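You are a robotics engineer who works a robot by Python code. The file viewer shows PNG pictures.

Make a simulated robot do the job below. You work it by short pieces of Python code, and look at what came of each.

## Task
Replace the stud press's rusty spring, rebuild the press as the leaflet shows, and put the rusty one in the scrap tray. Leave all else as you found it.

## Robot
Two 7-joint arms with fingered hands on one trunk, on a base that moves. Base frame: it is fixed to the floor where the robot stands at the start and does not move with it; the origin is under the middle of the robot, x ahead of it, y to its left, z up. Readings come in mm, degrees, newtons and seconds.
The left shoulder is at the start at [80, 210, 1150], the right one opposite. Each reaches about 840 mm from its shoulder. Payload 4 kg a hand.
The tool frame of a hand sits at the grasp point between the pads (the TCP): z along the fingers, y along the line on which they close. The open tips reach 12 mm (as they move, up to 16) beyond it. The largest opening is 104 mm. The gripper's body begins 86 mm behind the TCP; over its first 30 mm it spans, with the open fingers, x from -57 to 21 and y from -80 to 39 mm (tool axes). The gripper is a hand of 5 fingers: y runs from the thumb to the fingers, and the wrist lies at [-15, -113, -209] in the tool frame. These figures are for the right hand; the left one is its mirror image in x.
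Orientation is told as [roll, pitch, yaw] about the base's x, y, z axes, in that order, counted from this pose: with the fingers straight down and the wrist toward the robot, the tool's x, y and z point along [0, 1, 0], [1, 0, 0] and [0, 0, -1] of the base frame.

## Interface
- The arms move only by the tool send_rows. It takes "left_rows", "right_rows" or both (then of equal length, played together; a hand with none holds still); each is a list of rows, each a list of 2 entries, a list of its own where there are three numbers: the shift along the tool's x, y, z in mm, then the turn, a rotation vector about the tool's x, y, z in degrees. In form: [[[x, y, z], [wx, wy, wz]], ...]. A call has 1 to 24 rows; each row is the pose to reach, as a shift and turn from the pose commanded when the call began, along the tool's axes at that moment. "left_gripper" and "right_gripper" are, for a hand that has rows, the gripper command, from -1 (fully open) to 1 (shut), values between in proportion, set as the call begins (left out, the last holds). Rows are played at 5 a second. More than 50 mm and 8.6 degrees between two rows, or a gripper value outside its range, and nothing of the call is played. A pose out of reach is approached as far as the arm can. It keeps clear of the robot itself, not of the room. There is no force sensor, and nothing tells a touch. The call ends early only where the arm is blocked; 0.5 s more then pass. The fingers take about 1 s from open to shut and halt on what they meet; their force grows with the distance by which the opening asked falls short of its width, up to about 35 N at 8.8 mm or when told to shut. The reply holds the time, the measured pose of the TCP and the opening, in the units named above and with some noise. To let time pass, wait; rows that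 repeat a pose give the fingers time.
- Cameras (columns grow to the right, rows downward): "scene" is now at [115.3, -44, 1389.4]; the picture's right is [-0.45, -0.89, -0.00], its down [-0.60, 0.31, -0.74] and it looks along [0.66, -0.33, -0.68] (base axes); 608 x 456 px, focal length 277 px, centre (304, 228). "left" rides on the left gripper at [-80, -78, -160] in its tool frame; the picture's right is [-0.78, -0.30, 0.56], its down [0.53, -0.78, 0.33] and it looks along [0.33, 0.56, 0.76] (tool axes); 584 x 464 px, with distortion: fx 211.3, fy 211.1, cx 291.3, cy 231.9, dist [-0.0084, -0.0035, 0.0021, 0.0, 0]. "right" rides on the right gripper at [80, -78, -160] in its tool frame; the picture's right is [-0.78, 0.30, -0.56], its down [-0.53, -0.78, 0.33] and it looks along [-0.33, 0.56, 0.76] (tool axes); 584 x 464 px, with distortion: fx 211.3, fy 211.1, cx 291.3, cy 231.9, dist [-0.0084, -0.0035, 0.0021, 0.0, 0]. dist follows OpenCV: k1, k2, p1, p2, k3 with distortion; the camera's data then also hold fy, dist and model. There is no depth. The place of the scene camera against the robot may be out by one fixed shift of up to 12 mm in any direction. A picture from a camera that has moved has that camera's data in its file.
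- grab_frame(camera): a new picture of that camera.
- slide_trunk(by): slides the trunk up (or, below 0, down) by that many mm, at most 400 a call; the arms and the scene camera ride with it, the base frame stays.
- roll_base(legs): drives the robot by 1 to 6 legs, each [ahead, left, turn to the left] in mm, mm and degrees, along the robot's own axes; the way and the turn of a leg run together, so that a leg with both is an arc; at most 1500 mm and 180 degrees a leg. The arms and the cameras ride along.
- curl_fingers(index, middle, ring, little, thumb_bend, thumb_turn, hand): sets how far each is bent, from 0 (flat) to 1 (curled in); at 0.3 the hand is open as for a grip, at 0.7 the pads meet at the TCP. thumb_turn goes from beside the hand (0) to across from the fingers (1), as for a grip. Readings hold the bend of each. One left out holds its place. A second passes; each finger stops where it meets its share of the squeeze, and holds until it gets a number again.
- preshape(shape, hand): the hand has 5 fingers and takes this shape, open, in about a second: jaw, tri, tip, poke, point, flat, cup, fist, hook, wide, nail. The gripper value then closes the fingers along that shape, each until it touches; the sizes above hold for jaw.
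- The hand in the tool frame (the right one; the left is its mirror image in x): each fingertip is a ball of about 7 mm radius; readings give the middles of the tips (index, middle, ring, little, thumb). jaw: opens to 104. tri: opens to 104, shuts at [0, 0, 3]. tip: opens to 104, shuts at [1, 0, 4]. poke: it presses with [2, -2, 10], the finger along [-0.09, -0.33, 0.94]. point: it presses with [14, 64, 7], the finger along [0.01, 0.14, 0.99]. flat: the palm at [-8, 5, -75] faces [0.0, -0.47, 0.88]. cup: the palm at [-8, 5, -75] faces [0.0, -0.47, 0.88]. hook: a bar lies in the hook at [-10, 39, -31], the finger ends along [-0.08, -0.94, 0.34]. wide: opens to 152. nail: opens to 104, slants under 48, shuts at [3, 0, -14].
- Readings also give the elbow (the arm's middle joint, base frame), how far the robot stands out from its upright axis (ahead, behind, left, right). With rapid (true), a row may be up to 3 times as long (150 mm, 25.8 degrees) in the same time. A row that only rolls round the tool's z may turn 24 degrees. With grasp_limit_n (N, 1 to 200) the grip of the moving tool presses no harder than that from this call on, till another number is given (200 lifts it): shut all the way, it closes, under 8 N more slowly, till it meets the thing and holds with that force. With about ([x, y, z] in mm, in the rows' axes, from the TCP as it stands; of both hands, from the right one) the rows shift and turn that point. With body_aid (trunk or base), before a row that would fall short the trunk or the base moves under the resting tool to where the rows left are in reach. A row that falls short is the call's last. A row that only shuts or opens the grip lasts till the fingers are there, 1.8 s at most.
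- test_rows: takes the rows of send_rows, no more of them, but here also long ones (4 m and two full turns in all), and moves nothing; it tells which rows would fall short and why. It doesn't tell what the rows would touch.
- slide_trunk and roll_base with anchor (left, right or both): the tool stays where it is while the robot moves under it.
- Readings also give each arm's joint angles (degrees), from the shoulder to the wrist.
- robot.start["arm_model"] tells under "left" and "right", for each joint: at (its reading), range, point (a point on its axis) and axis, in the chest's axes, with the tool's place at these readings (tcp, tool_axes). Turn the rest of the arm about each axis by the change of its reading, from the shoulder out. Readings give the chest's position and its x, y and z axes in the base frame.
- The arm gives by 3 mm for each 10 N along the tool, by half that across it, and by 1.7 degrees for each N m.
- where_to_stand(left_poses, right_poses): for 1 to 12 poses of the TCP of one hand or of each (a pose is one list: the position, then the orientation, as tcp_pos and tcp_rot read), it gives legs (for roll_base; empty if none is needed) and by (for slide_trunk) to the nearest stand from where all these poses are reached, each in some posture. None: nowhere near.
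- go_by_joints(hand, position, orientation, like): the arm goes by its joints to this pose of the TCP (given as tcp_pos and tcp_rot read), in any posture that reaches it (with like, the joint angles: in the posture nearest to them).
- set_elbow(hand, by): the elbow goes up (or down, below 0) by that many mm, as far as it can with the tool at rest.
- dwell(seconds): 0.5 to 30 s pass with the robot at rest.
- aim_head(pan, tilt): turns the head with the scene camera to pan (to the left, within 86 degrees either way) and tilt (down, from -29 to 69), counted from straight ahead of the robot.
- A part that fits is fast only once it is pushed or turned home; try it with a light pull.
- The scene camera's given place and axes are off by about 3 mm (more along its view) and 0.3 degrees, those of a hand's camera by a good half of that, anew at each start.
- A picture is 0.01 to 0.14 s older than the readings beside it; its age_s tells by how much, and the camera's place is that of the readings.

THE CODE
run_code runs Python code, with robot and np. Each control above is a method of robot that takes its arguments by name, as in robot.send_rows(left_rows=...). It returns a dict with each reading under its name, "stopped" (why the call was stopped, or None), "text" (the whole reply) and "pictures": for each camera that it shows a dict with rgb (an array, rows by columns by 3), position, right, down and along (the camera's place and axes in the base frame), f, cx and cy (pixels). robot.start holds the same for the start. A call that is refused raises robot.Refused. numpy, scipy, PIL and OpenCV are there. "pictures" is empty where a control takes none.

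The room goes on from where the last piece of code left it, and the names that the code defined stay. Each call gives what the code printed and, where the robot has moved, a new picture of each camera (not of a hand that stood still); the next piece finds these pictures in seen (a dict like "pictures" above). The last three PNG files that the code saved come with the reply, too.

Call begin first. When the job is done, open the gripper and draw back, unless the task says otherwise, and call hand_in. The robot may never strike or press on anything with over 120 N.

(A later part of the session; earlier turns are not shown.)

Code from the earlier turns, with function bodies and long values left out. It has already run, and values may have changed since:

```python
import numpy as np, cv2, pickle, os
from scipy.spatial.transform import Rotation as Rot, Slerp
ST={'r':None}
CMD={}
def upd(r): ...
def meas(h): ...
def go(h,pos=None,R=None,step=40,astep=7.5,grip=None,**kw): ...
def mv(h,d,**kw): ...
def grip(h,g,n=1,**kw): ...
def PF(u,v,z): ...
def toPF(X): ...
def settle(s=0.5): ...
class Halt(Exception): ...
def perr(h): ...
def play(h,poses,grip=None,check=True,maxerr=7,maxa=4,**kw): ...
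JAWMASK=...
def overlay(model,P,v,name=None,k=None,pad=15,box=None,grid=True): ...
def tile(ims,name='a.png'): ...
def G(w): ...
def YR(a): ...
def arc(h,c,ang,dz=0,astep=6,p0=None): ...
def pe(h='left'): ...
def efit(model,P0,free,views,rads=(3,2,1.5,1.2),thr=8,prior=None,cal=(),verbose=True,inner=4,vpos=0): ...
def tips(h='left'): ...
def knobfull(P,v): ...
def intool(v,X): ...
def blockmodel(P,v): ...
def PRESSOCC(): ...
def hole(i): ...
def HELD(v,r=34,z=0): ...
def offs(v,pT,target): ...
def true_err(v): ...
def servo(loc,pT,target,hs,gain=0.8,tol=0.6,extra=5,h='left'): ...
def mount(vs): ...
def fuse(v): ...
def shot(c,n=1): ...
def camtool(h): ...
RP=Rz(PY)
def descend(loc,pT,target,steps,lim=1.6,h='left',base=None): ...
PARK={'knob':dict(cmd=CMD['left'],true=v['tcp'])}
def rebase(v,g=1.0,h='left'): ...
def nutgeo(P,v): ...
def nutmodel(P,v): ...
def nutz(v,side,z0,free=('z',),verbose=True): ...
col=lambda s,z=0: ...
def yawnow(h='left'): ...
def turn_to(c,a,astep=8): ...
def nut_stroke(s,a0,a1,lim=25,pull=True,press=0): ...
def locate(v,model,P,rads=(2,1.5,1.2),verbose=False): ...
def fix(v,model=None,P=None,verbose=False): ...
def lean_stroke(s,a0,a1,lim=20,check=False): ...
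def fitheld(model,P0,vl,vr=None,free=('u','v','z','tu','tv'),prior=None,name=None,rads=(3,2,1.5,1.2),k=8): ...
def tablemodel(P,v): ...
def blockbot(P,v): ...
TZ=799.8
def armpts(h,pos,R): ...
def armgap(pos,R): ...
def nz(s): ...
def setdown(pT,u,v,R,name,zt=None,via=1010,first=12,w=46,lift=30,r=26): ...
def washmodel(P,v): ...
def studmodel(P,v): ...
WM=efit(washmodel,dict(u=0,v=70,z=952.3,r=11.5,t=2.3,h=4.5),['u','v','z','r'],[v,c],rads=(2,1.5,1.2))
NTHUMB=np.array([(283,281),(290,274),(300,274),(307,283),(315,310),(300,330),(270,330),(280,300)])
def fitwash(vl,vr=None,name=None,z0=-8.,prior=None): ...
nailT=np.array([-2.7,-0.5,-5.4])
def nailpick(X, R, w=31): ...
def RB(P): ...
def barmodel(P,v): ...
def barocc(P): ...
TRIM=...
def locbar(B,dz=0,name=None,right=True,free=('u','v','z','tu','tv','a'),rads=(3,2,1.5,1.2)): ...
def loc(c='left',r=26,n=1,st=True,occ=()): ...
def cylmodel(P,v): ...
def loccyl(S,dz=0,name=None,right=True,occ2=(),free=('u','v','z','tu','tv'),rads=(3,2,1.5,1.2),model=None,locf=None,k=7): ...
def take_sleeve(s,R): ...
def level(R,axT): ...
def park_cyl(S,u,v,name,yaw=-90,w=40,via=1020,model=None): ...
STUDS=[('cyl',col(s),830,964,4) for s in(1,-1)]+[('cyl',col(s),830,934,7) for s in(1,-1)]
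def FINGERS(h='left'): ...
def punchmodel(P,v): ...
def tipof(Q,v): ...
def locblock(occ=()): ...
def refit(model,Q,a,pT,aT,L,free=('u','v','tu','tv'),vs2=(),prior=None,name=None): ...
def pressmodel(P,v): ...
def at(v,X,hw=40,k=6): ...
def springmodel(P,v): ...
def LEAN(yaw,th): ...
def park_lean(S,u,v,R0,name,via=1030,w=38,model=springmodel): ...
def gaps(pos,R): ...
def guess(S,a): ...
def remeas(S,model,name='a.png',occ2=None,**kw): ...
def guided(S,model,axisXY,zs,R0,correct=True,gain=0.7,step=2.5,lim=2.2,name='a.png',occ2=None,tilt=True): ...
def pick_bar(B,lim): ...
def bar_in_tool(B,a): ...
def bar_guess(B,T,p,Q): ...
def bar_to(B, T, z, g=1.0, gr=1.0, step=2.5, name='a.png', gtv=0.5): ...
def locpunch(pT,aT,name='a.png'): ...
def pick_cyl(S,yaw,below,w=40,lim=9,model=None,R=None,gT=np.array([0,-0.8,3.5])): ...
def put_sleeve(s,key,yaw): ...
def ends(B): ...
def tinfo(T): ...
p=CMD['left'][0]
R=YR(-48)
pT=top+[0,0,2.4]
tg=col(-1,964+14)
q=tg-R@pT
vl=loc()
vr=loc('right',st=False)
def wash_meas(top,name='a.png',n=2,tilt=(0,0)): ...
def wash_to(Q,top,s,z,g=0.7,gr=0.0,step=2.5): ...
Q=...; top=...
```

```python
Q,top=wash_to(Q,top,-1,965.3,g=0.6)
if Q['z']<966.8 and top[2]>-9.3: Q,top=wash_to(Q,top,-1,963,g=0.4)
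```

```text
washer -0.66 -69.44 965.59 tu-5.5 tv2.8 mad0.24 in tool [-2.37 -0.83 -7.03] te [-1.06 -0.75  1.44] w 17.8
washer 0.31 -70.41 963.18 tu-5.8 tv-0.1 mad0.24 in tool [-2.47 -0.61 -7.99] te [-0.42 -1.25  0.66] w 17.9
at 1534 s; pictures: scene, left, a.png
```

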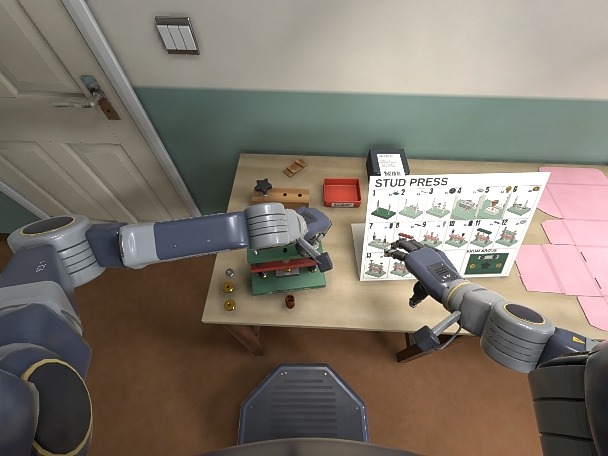

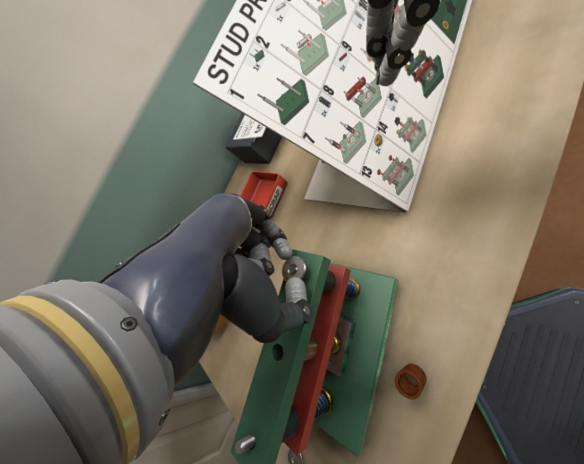

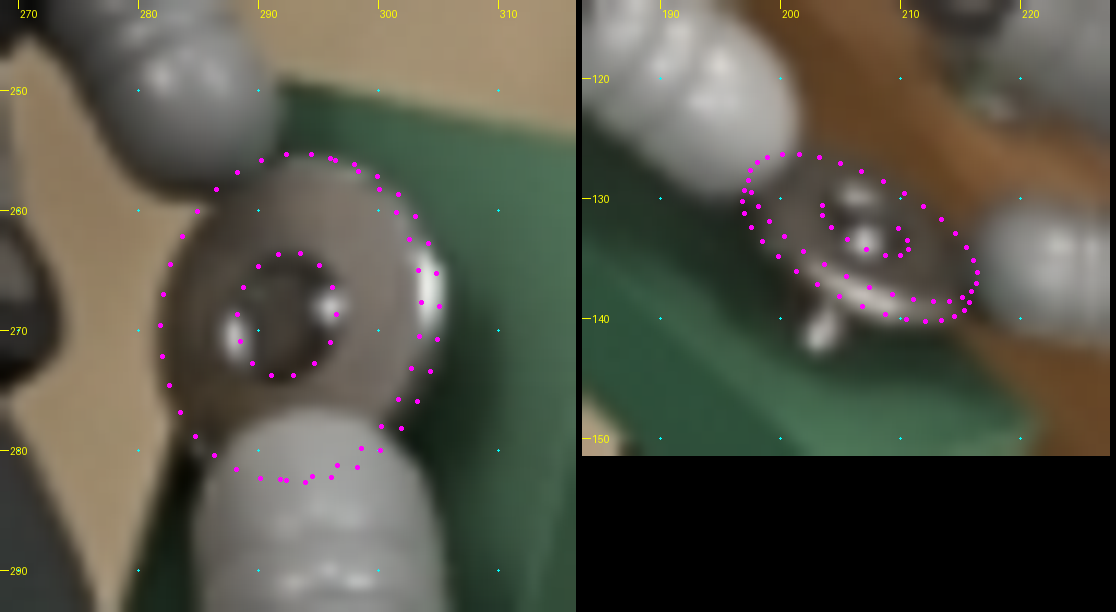

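```python
Q,top=wash_to(Q,top,-1,958,g=0.4,gr=0.3)
if Q['z']>960.5: raise Halt('stall')
Q,top=wash_to(Q,top,-1,954,g=0.4)
if Q['z']>956: raise Halt('stall')
Q,top=wash_to(Q,top,-1,952.6,g=0.3)
grip('left',G(32),n=2); mv('left',[0,0,30],step=8)
def wash_check(s,name='b.png'):
    vl=loc(n=2); vr=loc('right',st=False,n=2)
    vs=[dict(vl,mask=[JAWMASK['left'],NTHUMB],occ2=STUDS),dict(vr,occ=[],occ2=STUDS)]
    Q=efit(washmodel,dict(WM,u=0,v=70*s,z=952.6,tu=0,tv=0,r=11.8,t=2.4,h=4.5),['u','v','z','tu','tv'],vs,rads=(2,1.5,1.2),prior=dict(tu=4,tv=4,z=1.5))
    tile([overlay(washmodel,Q,x,k=12,pad=12) for x in vs],name)
wash_check(-1)
```

```text
washer 0.51 -70.43 957.37 tu-4.6 tv-0.6 mad0.22 in tool [-2.21 -0.53 -8.04] te [-0.34 -1.58 -0.04] w 17.9
washer 0.65 -69.82 953.62 tu-2.8 tv1.1 mad0.27 in tool [-1.86 -0.22 -7.7 ] te [-0.48 -1.16 -0.09] w 17.8
washer 0.48 -69.93 953.10 tu-4.7 tv1.2 mad0.24 in tool [-1.77 -0.27 -7.48] te [-0.47 -1.31  0.62] w 17.8
n [45, 50] mad 0.29 u=0.50(0.18) v=-69.47(0.09) z=952.34(0.20) tu=3.22(0.90) tv=-0.05(0.74)
at 1541 s; pictures: scene, left, a.png, b.png
```

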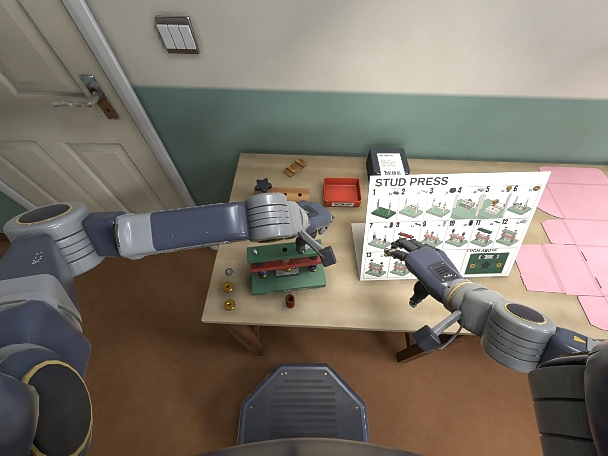

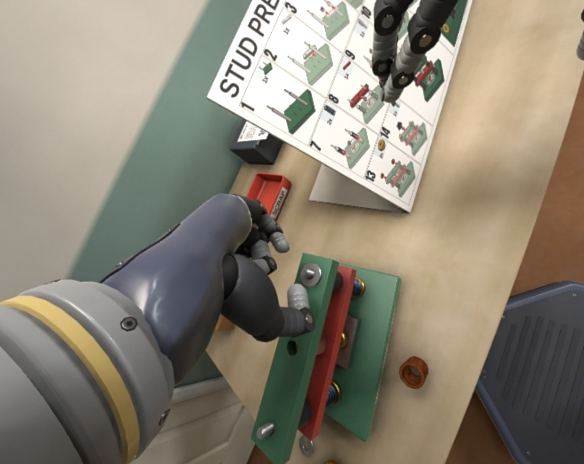

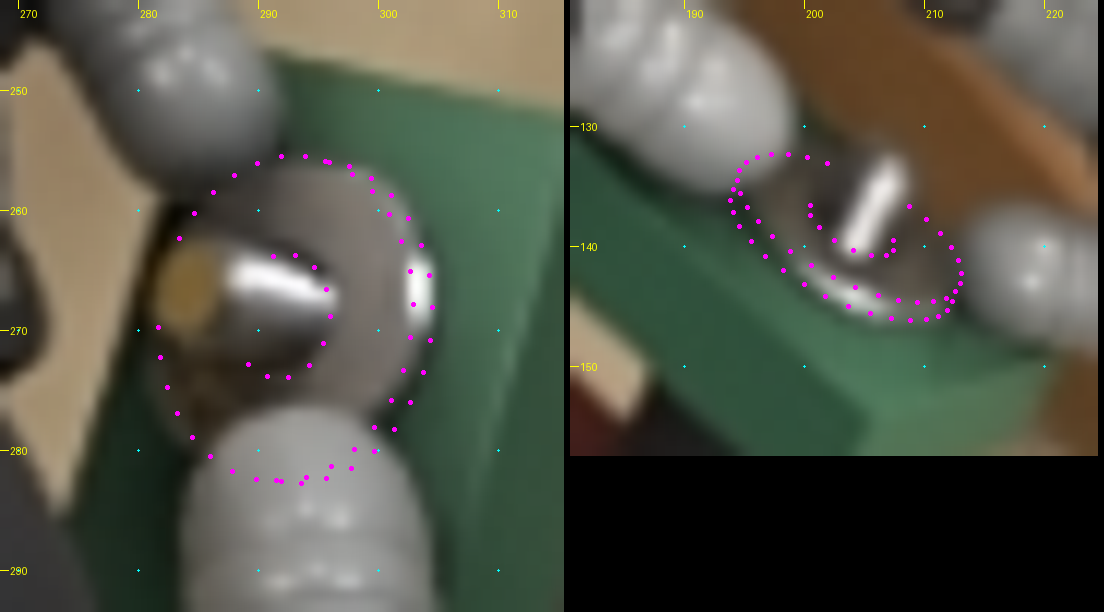

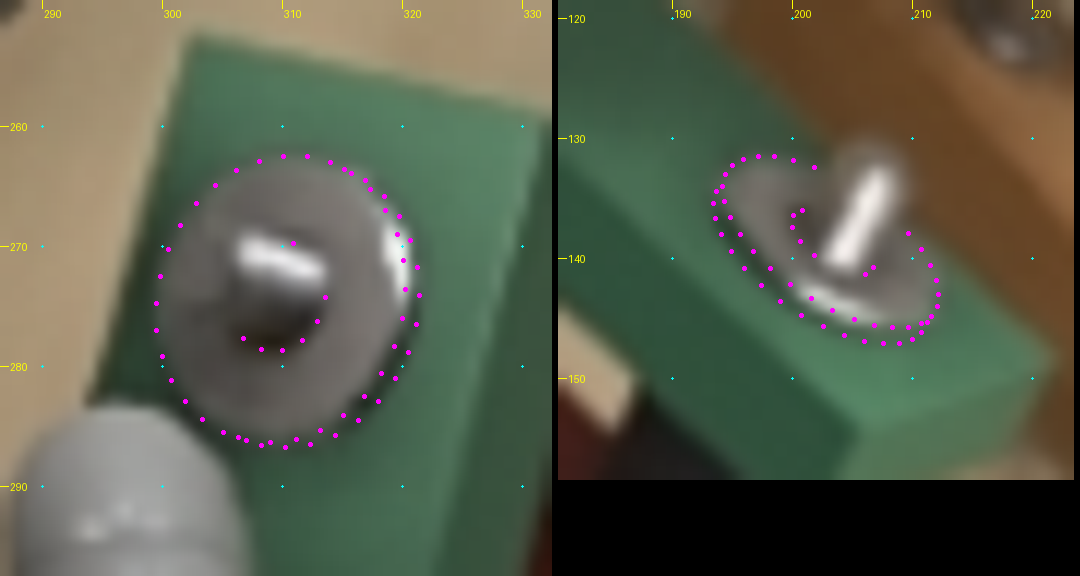

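```python
p=CMD['left'][0]; go('left',[p[0],p[1],1010])
W=PARK['washL']['pos']; R=YR(-90); X=PF(W['u'],W['v'],TZ); p=X-R@nailT
go('left',[p[0],p[1],1010],R,grip=G(31)); go('left',p+[0,0,45]); v=loc(); print(true_err(v)); rebase(v,.7)
Q=efit(washmodel,dict(W,tu=0,tv=0),['u','v'],[dict(v,mask=[JAWMASK['left'],NTHUMB])],rads=(3,2,1.5,1.2))
overlay(washmodel,Q,v,name='b.png',k=8,pad=30)
if Q['mad']>0.35 or np.hypot(Q['u']-W['u'],Q['v']-W['v'])>2: raise Halt('fit')
X=PF(Q['u'],Q['v'],TZ); v=nailpick(X,R); Q,top=fitwash(v,name='a.png')
```

```text
[-0.22  0.75  3.52]
n [58] mad 0.21 u=25.99(0.09) v=165.59(0.10)
  nails [-0.02 -1.01  0.06] [-0.01 -1.04 -0.93]
  nails [-0.17 -1.2  -0.22] [-0.16 -1.23 -0.12]
  nails [-0.42 -0.58 -0.74] [-0.41 -0.61  0.47]
  nails [-0.33 -0.33 -0.89] [-0.32 -0.36  1.42]
w 18.9 [ -3.2  15.5 -14.3  -2.4 -18.4 -15.3]
w 18.2 [ -3.2  15.5 -14.3  -2.4 -18.4 -15.3]
n [43] mad 0.18 u=26.53(0.70) v=165.04(0.80) z=805.72(1.45) tu=1.23(1.81) tv=-2.10(1.55)
washer top in tool [-2.6  -0.49 -8.  ]
at 1555 s; pictures: scene, left, b.png, a.png
```

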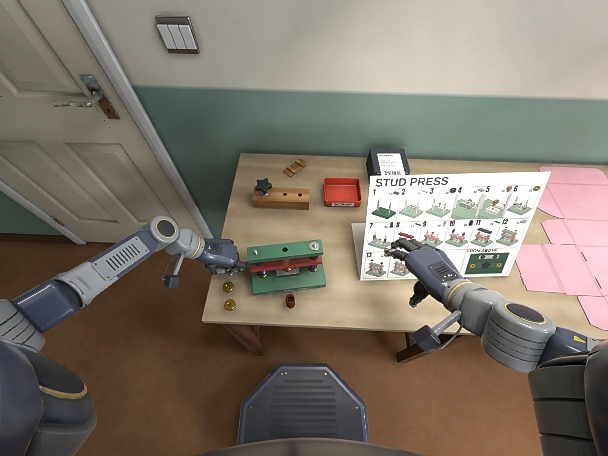

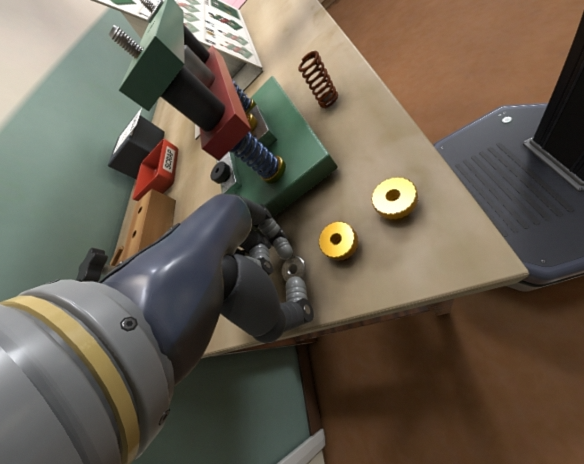

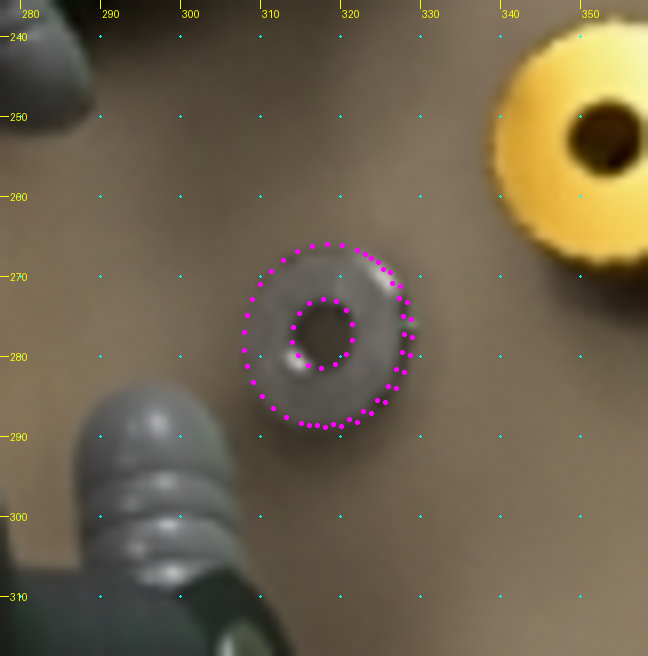

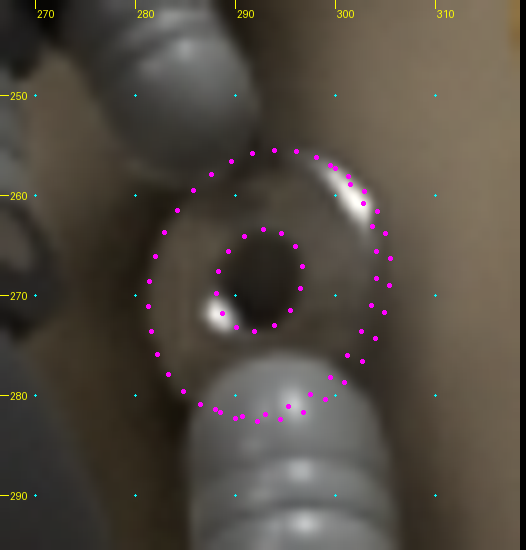

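```python
mv('left',[0,0,24],step=8); p=CMD['left'][0]; go('left',[p[0],p[1],995],step=25)
R=YR(-48); pT=top+[0,0,2.4]
tg=col(1,964+12); q=tg-R@pT; go('left',[q[0],q[1],995],R,step=25,astep=5); go('left',q,step=10)
Q,top=wash_meas(top)
Q,top=wash_to(Q,top,1,971,g=0.8)
```

```text
washer -1.99 68.39 977.43 tu2.9 tv-0.2 mad0.23 in tool [-2.84 -0.62 -8.23] te [-1.65 -1.57 -1.19] w 18.2
washer 0.23 70.64 970.86 tu3.0 tv-0.0 mad0.21 in tool [-2.77 -0.51 -8.01] te [-1.15 -0.58 -1.1 ] w 18.2
at 1563 s; pictures: scene, left, a.png
```

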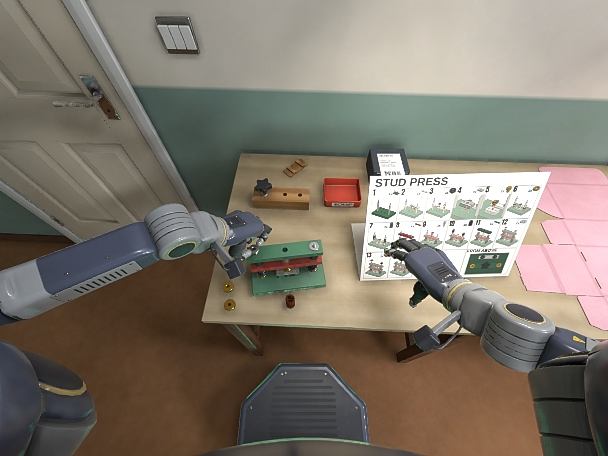

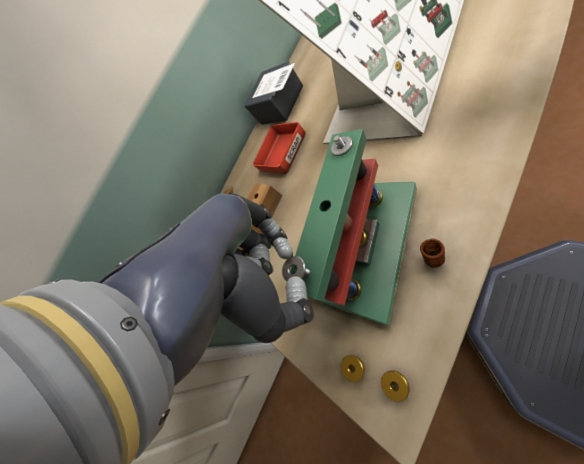

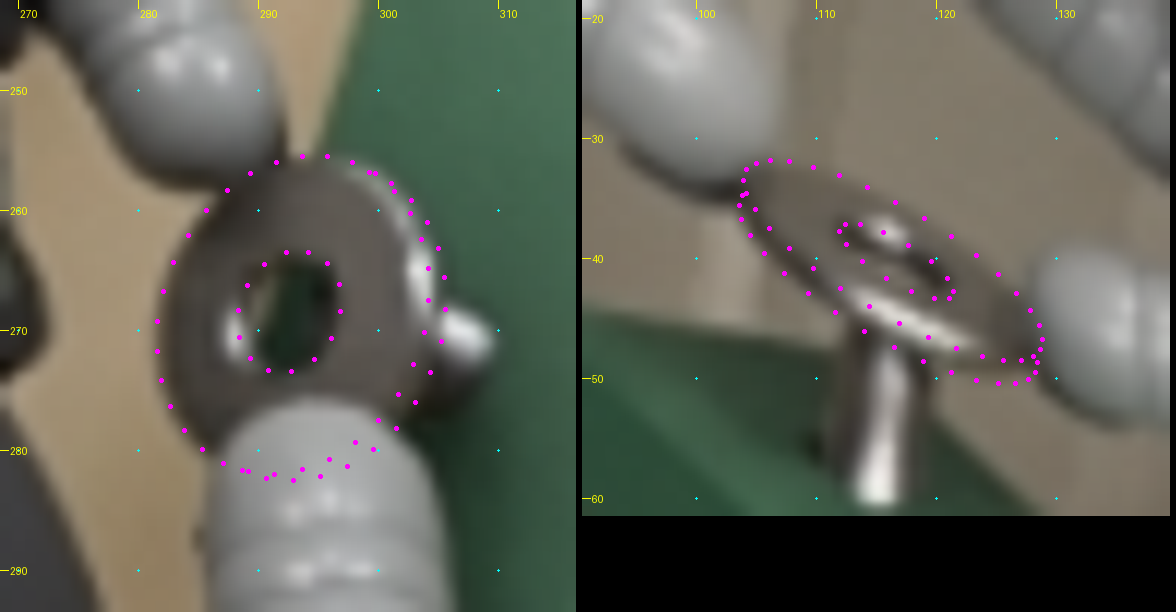

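```python
Q,top=wash_to(Q,top,1,968,g=0.6,gr=0.3)
for i in range(3):
    if np.hypot(Q['u'],Q['v']-70)<0.7: break
    Q,top=wash_to(Q,top,1,967.5,g=0.6)
Q,top=wash_to(Q,top,1,965.3,g=0.5)
if Q['z']<966.8 and top[2]>-9.3: Q,top=wash_to(Q,top,1,962.5,g=0.4)
```

```text
washer 0.11 70.02 967.86 tu2.0 tv-0.3 mad0.27 in tool [-2.95 -0.63 -8.31] te [-0.93 -0.78 -1.54] w 18.2
washer 0.20 69.93 965.87 tu2.1 tv-1.9 mad0.29 in tool [-2.83 -0.8  -8.12] te [-0.77 -1.07 -0.78] w 18.2
washer 0.16 70.03 962.50 tu-0.2 tv-1.7 mad0.19 in tool [-2.89 -1.04 -8.33] te [-0.52 -1.14 -0.99] w 18.6
at 1567 s; pictures: scene, left, a.png
```

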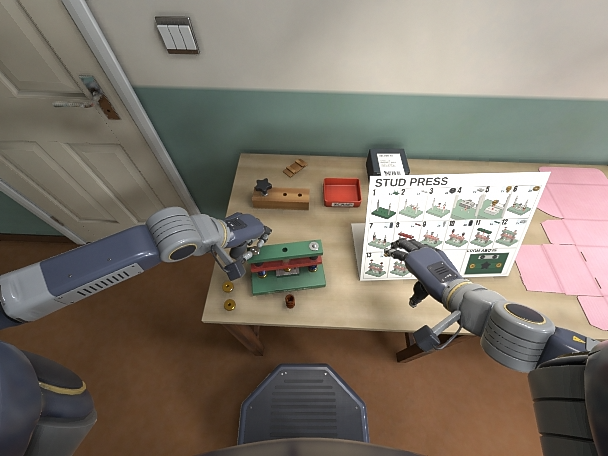

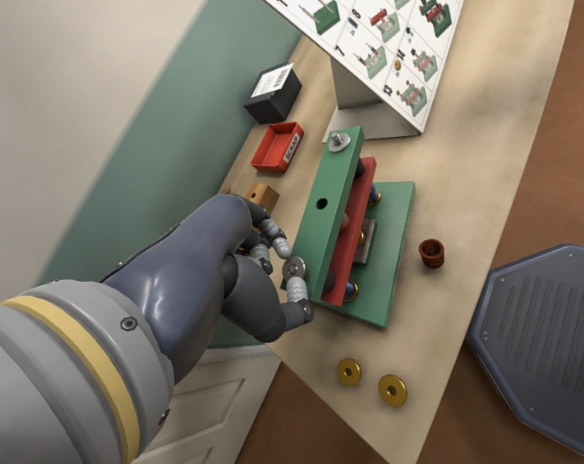

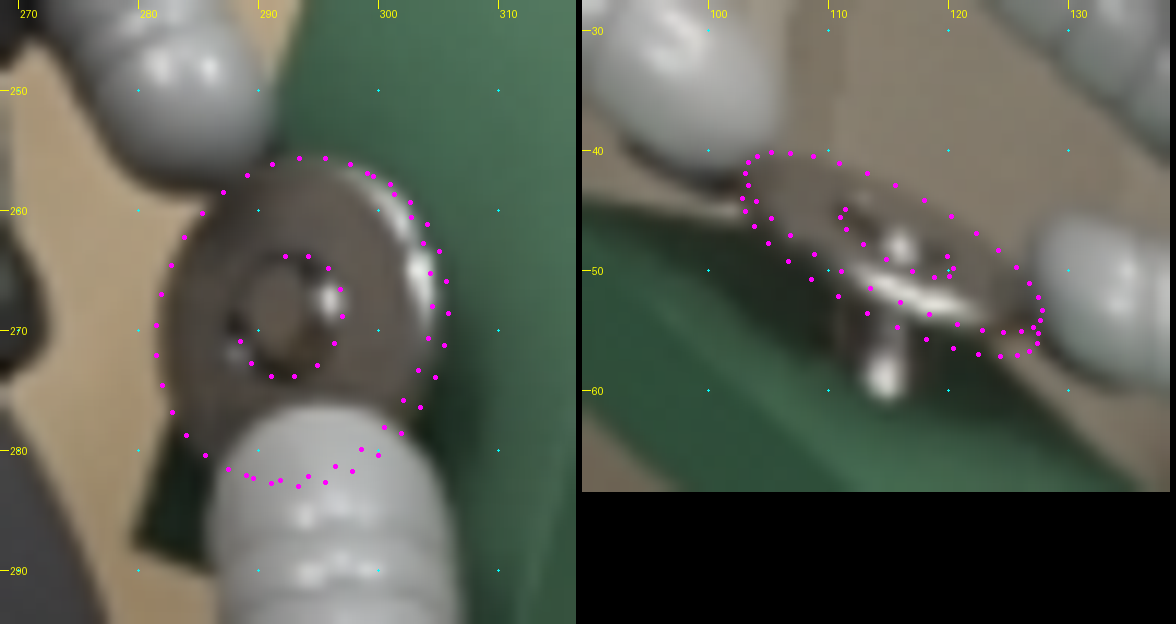

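```python
Q,top=wash_to(Q,top,1,958,g=0.4)
if Q['z']>960.5: raise Halt('stall')
Q,top=wash_to(Q,top,1,954,g=0.4)
if Q['z']>956: raise Halt('stall')
Q,top=wash_to(Q,top,1,952.6,g=0.3)
grip('left',G(32),n=2); mv('left',[0,0,30],step=8)
wash_check(1)
```

```text
washer 0.04 69.96 958.41 tu1.5 tv-0.1 mad0.36 in tool [-2.41 -0.43 -7.76] te [-1.34 -1.04 -0.01] w 17.9
washer -0.49 70.22 953.92 tu3.3 tv-2.2 mad0.22 in tool [-2.98 -1.07 -8.55] te [-1.   -0.92 -0.88] w 17.9
washer 0.20 70.45 953.48 tu5.2 tv-1.9 mad0.21 in tool [-3.05 -0.95 -8.54] te [-0.49 -0.48  0.01] w 18.0
n [43, 53] mad 0.18 u=0.20(0.12) v=70.60(0.10) z=953.50(0.12) tu=7.14(0.67) tv=-1.82(0.72)
at 1573 s; pictures: scene, left, a.png, b.png
```

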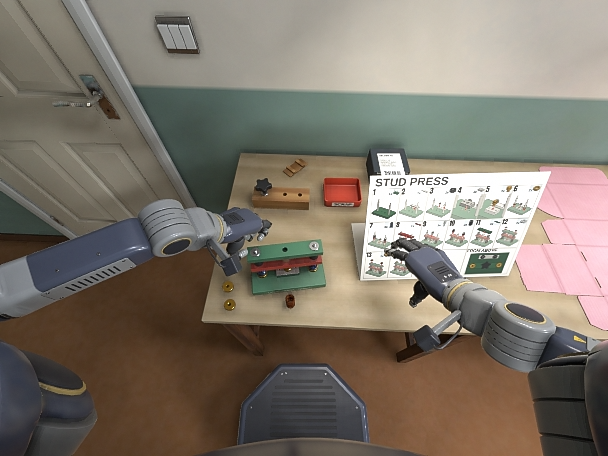

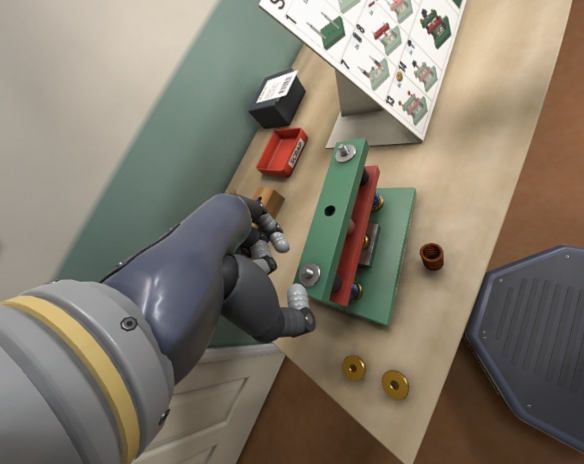

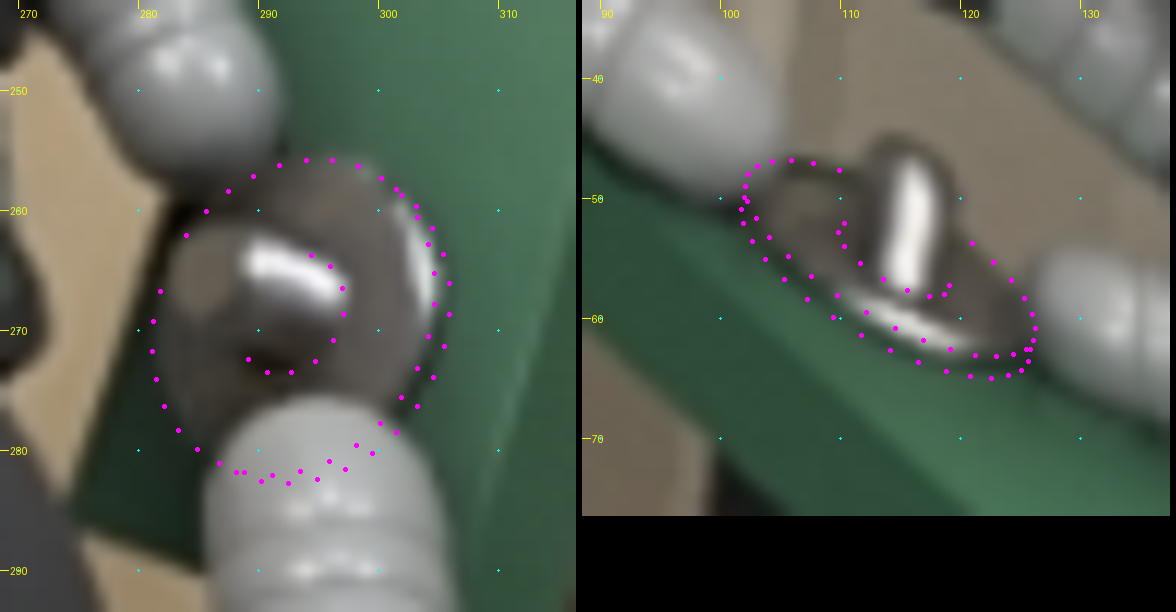

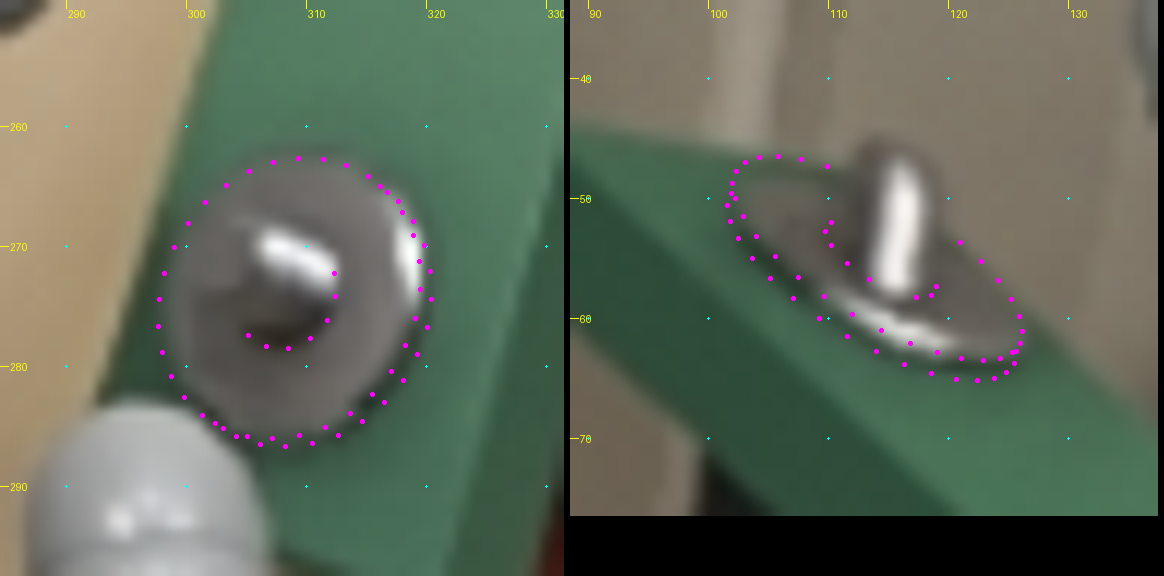

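```python
vl=loc(n=3); vr=loc('right',st=False,n=3)
vs=[dict(vl,occ2=STUDS),dict(vr,occ=[],occ2=STUDS)]
tile([overlay(washmodel,dict(WM,u=0,v=70,z=952.6,tu=0,tv=0,r=11.8,t=2.4,h=4.5),x,k=12,pad=12) for x in vs],'b.png')
p=CMD['left'][0]; go('left',[p[0],p[1],1020])
upd(robot.preshape(shape='tri',hand='left'))
N=PARK['nutR']['pos']; R=YR(-90); p=PF(N['u'],N['v'],814.3-0.8)
print(gaps(p,R))
go('left',[p[0],p[1],1020],R,grip=G(46)); go('left',p+[0,0,40]); v=loc(); print(true_err(v)); rebase(v,.7)
Q=efit(nutmodel,dict(N),['u','v'],[dict(v,mask=TRIM)],rads=(3,2,1.5,1.2))
overlay(nutmodel,Q,v,name='a.png',k=8,pad=30)
```

```text
{'leaf': 288, 'colR': 156, 'colL': 16, 'bars': 109, 'block': 176, 'tray': 290, 'right': 308}
[-0.72  2.57 -2.12]
n [55] mad 0.26 u=-20.75(0.10) v=167.32(0.11)
at 1579 s; pictures: scene, left, b.png, a.png
```

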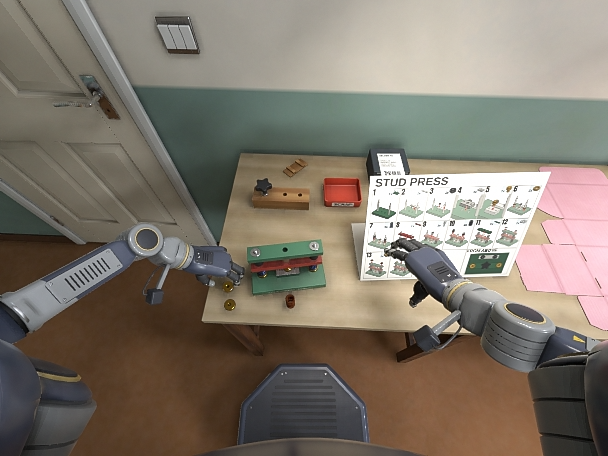

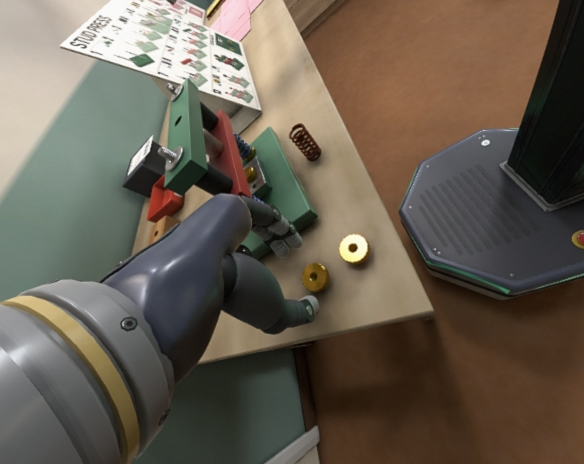

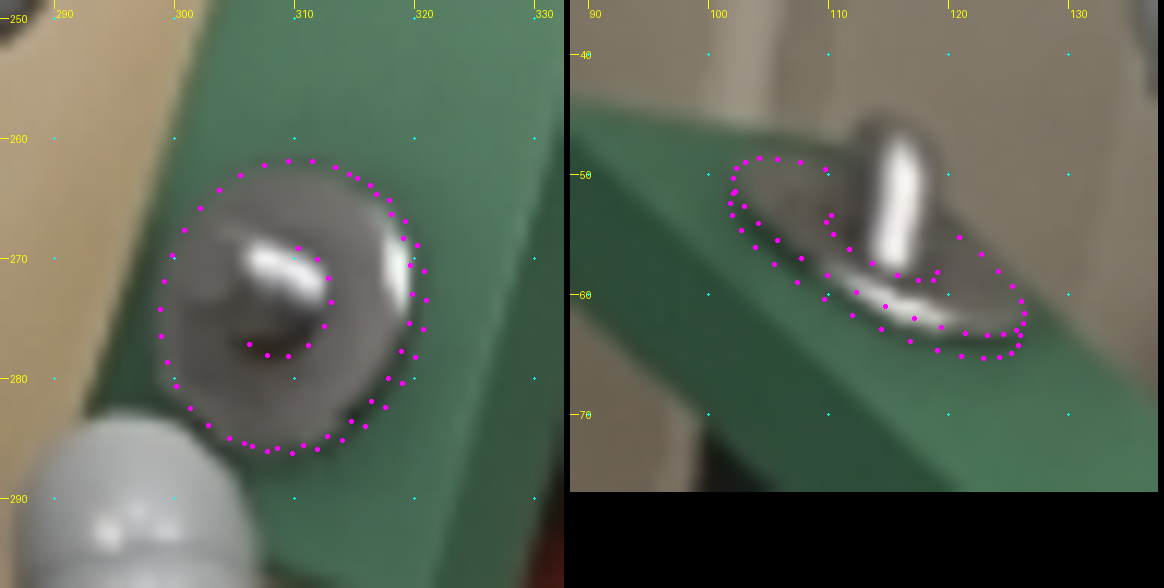

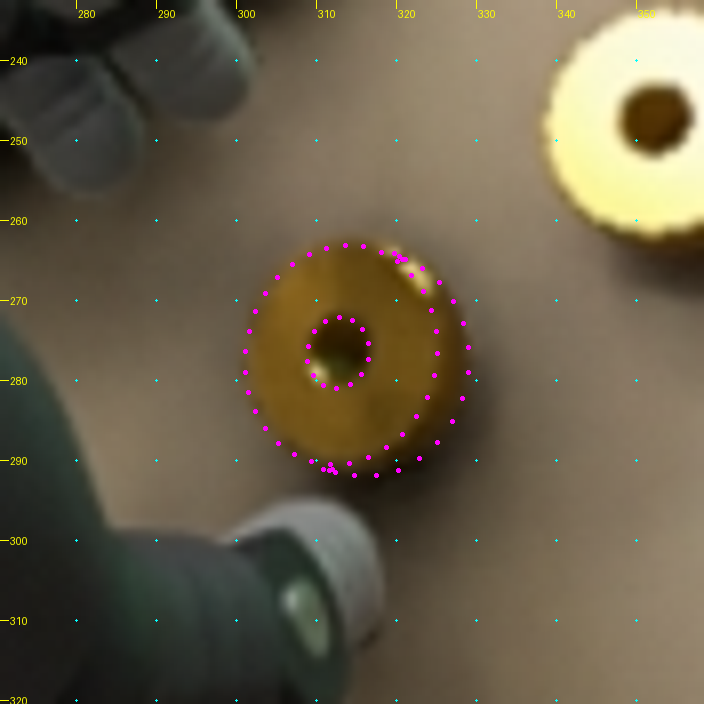

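```python
def pick_nut(Q,R):
    p=PF(Q['u'],Q['v'],814.3-0.8)+R@[0,0.3,0]
    go('left',p+[0,0,12],step=12); v=loc(); rebase(v,.6); go('left',p+[0,0,0.5],step=5); v=loc(); print(true_err(v))
    e=true_err(v); 
    if abs(e[2]+0.5)>1: rebase(v,.7); go('left',p); v=loc(); print(true_err(v))
    grip('left',1,n=2,grasp_limit_n=16); settle(); print(ST['r']['left_grip_width'],tips()[[0,1,4]].ravel())
    mv('left',[0,0,12],step=4); v=loc(); print(ST['r']['left_grip_width'],tips()[[0,1,4]].ravel())
    Q=efit(nutmodel,dict(Q,z=814.3+12,tu=0,tv=0),['u','v','z','tu','tv'],[dict(v,mask=TRIM)],rads=(3,2,1.5,1.2),prior=dict(tu=4,tv=4,z=1))
    overlay(nutmodel,Q,v,name='a.png',k=10,pad=20); top=intool(v,PF(Q['u'],Q['v'],Q['z'])); print(top); return Q,top
Q,top=pick_nut(Q,R)
```

```text
[ 0.9  -1.05  0.17]
22.5 [ -8.8  16.2   4.    8.5  16.2   3.2   0.5 -22.1   3.3]
22.5 [ -8.8  16.2   4.    8.5  16.2   3.2   0.5 -22.1   3.3]
n [49] mad 0.18 u=-20.21(0.39) v=168.30(0.44) z=826.36(0.82) tu=-0.93(1.35) tv=1.08(1.02)
[-0.64 -1.87  0.27]
at 1586 s; pictures: scene, left, a.png
```

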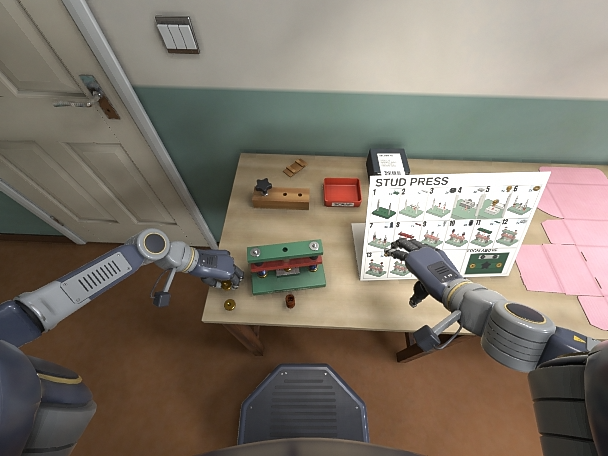

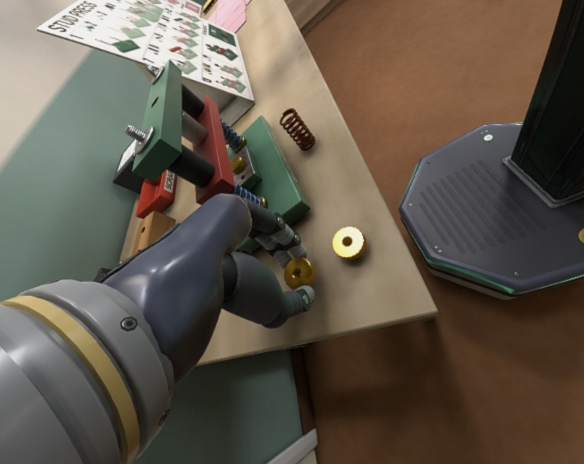

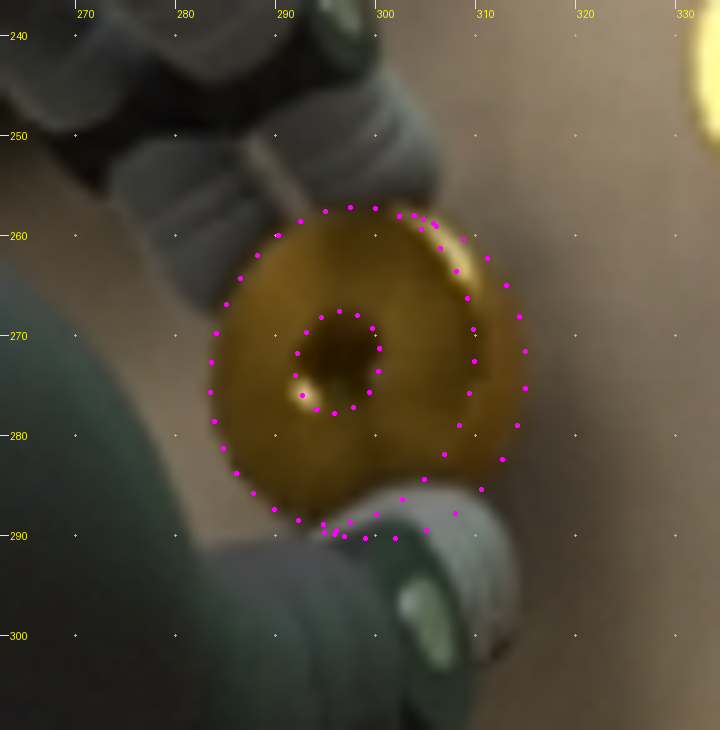

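```python
def nut_meas(top,name='a.png',n=2,tilt=(0,0)):
    o=lambda:[('cyl',meas('left')[0]+meas('left')[1]@top,-15,0,17,np.eye(3))]
    vl=loc(n=n); vr=loc('right',st=False,n=n,occ=o()); u0=toPF(vl['tcp'][0]+vl['tcp'][1]@top)
    vs=[dict(vl,mask=TRIM,occ=[]),dict(vr,occ=FINGERS())]
    Q=efit(nutmodel,dict(u=u0[0],v=u0[1],z=u0[2],tu=tilt[0],tv=tilt[1]),['u','v','z','tu','tv'],vs,rads=(2,1.5,1.2),prior=dict(tu=2,tv=2,z=1.5),verbose=False)
    tile([overlay(nutmodel,Q,x,k=10,pad=14) for x in vs],name)
    top=intool(vl,PF(Q['u'],Q['v'],Q['z'])); print('nut %.2f %.2f %.2f tu%.1f tv%.1f mad%.2f'%tuple(Q[k] for k in 'u v z tu tv mad'.split()),'in tool',top,'te',true_err(vl),'w',ST['r']['left_grip_width']); return Q,top
def nut_to(Q,top,s,z,g=0.7,gr=0.0,step=2.5):
    p,R0=CMD['left']; R=RP@Rot.from_rotvec(np.radians([-Q['tu']*gr,-Q['tv']*gr,0])).as_matrix()@RP.T@R0
    go('left',p+R0@top+RP@[-g*Q['u'],-g*(Q['v']-70*s),z-Q['z']]-R@top,R,step=step)
    return nut_meas(top,tilt=(Q['tu']*(1-gr),Q['tv']*(1-gr)))
p=CMD['left'][0]; go('left',[p[0],p[1],1010],step=25)
R=YR(-30); q=col(-1,988)-R@top; print(gaps(q,R))
go('left',[q[0],q[1],1010],R,step=30,astep=6); go('left',q,step=10)
Q,top=nut_meas(top)
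Q,top=nut_to(Q,top,-1,982,g=0.8)
```

```text
{'leaf': 77, 'colR': 13, 'colL': 55, 'bars': 209, 'block': 187, 'tray': 198, 'right': 68}
nut 0.64 -71.82 988.57 tu-0.1 tv0.9 mad0.20 in tool [-1.29 -1.43  0.17] te [ 0.59 -1.04  0.47] w 19.7
nut -0.00 -71.43 981.04 tu0.6 tv1.2 mad0.21 in tool [-1.53 -1.45  0.12] te [ 0.6  -1.92 -0.54] w 19.7
at 1593 s; pictures: scene, left, a.png
```

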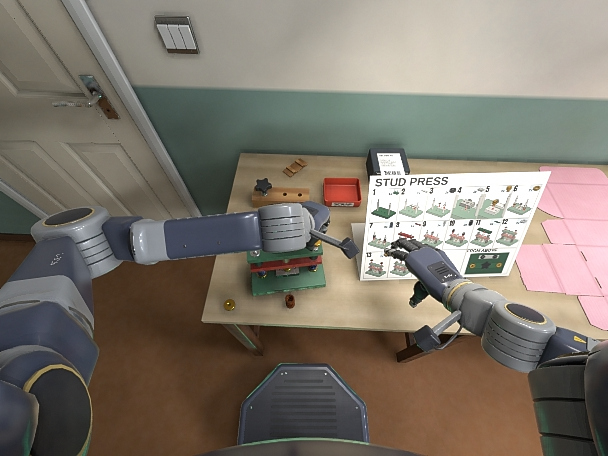

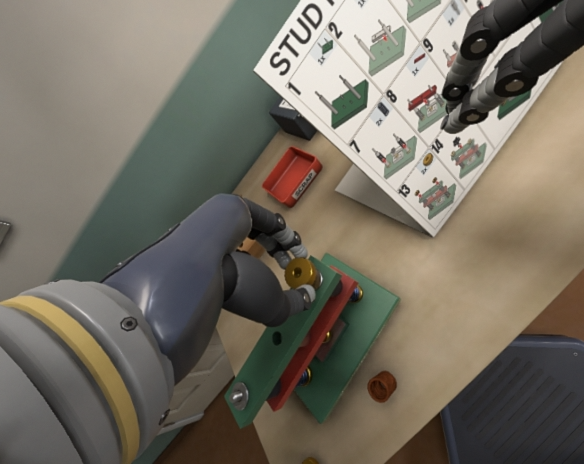

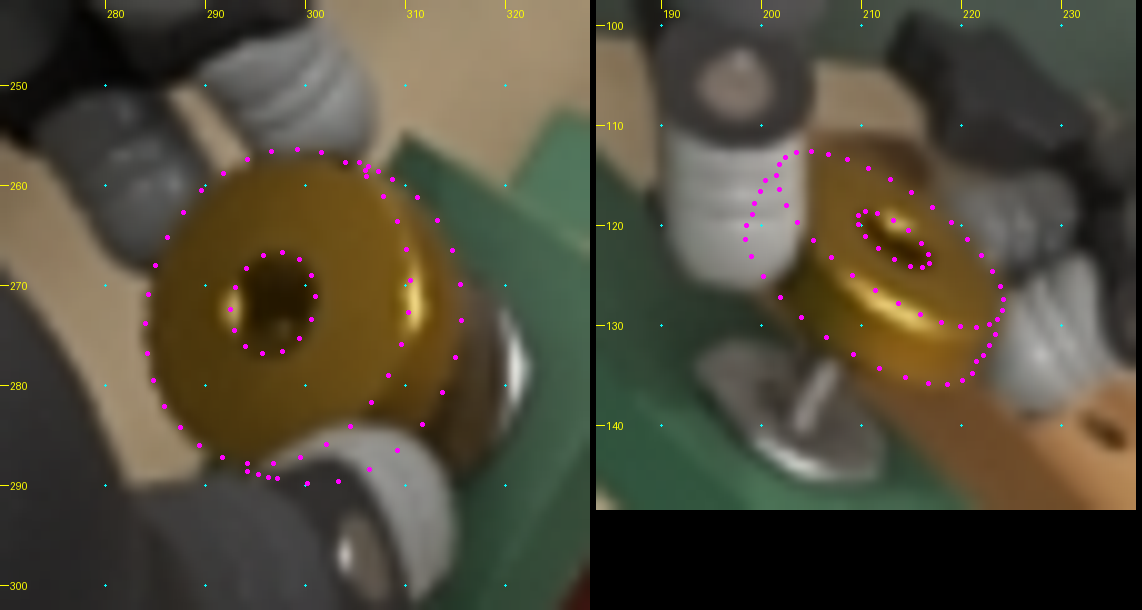

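```python
Q,top=nut_to(Q,top,-1,980.5,g=0.7,gr=0.5)
for i in range(3):
    if np.hypot(Q['u'],Q['v']+70)<0.7: break
    Q,top=nut_to(Q,top,-1,980,g=0.6)
for z in (977.5,974.5,972):
    Q,top=nut_to(Q,top,-1,z,g=0.4)
    if Q['z']-z>1.5: print('stall'); break
```

```text
nut -0.45 -70.21 980.45 tu-0.3 tv0.3 mad0.16 in tool [-1.22 -1.44  0.36] te [-0.03 -1.96 -0.36] w 19.7
nut -0.13 -69.87 978.04 tu-0.1 tv0.6 mad0.16 in tool [-1.09 -1.39  0.58] te [ 0.01 -1.79  0.4 ] w 19.7
nut 0.21 -69.34 974.74 tu-0.7 tv0.8 mad0.22 in tool [-1.05 -1.34  0.48] te [ 0.24 -1.21  0.54] w 19.7
nut 1.03 -69.65 971.35 tu-2.1 tv1.3 mad0.19 in tool [-0.38 -1.02  1.04] te [ 0.53 -1.67  0.45] w 20.5
at 1598 s; pictures: scene, left, a.png
```

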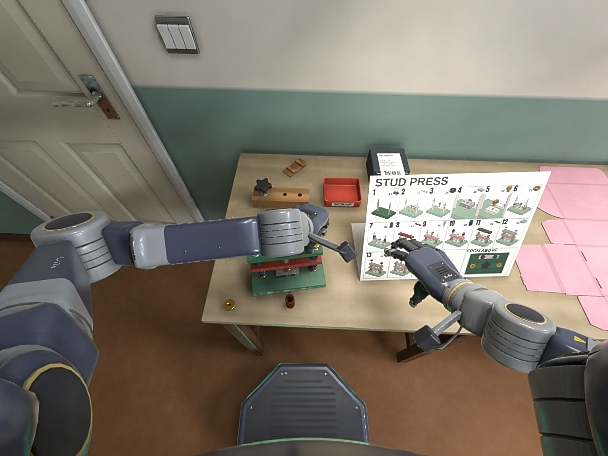

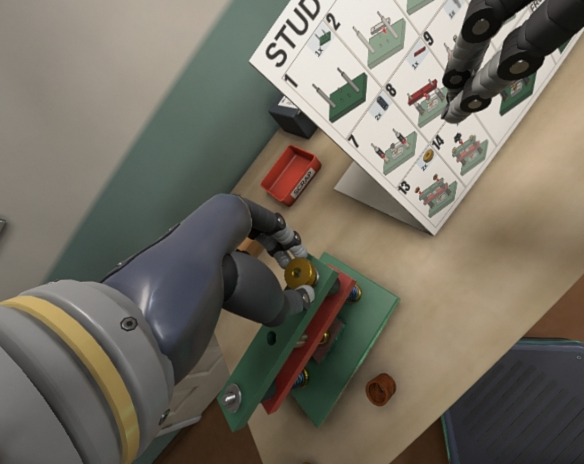

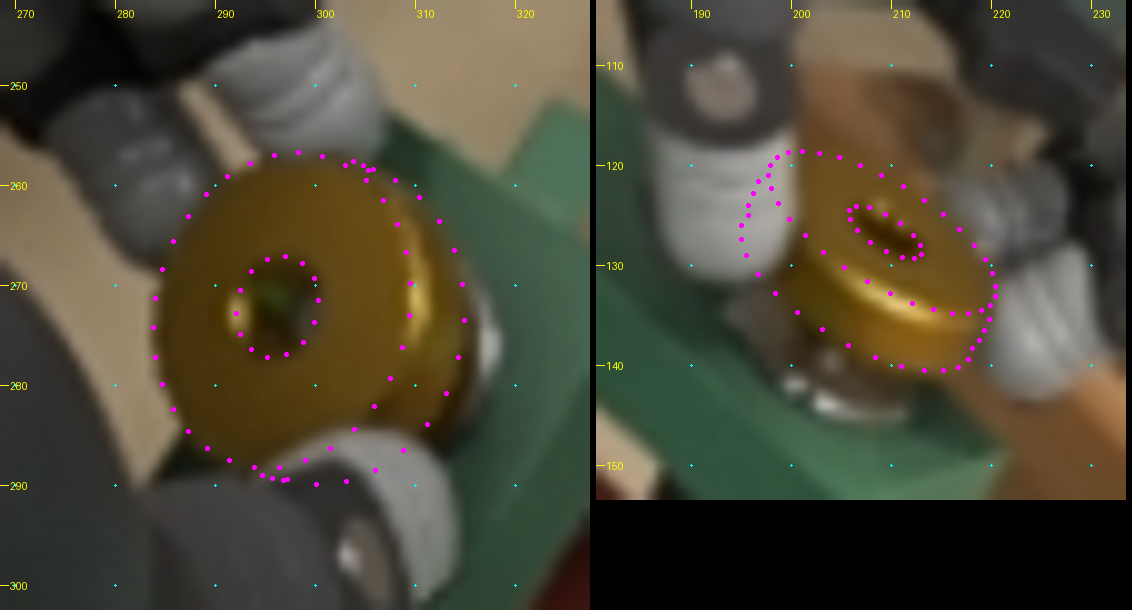

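```python
mv('left',[0,0,-1.5]); Q,top=nut_meas(top)
p,R0=CMD['left']; c=p+R0@top; print(toPF(c))
play('left',arc('left',col(-1),-140,dz=-140*1.25/360,astep=6)); settle()
print(pe(),perr('left')[1],ST['r']['left_grip_width'])
vr=loc('right',st=False,n=2); Qn=nutz(vr,-1,971.3); overlay(nutmodel,Qn,vr,name='b.png',k=10,pad=20)
```

```text
nut 1.21 -69.78 971.03 tu-2.1 tv0.9 mad0.23 in tool [-0.54 -0.79  0.72] te [ 0.59 -1.55  1.31] w 19.7
[  0.62 -68.22 969.72]
Traceback (most recent call last):
  File "code134", line 3, in <module>
    play('left',arc('left',col(-1),-140,dz=-140*1.25/360,astep=6)); settle()
    ~~~~^^^^^^^^^^^^^^^^^^^^^^^^^^^^^^^^^^^^^^^^^^^^^^^^^^^^^^^^^^
Halt: stopped=None err=[-1.4   2.07  2.33] [ -0.45   0.71 -43.4 ]
at 1605 s; pictures: scene, left, a.png
```

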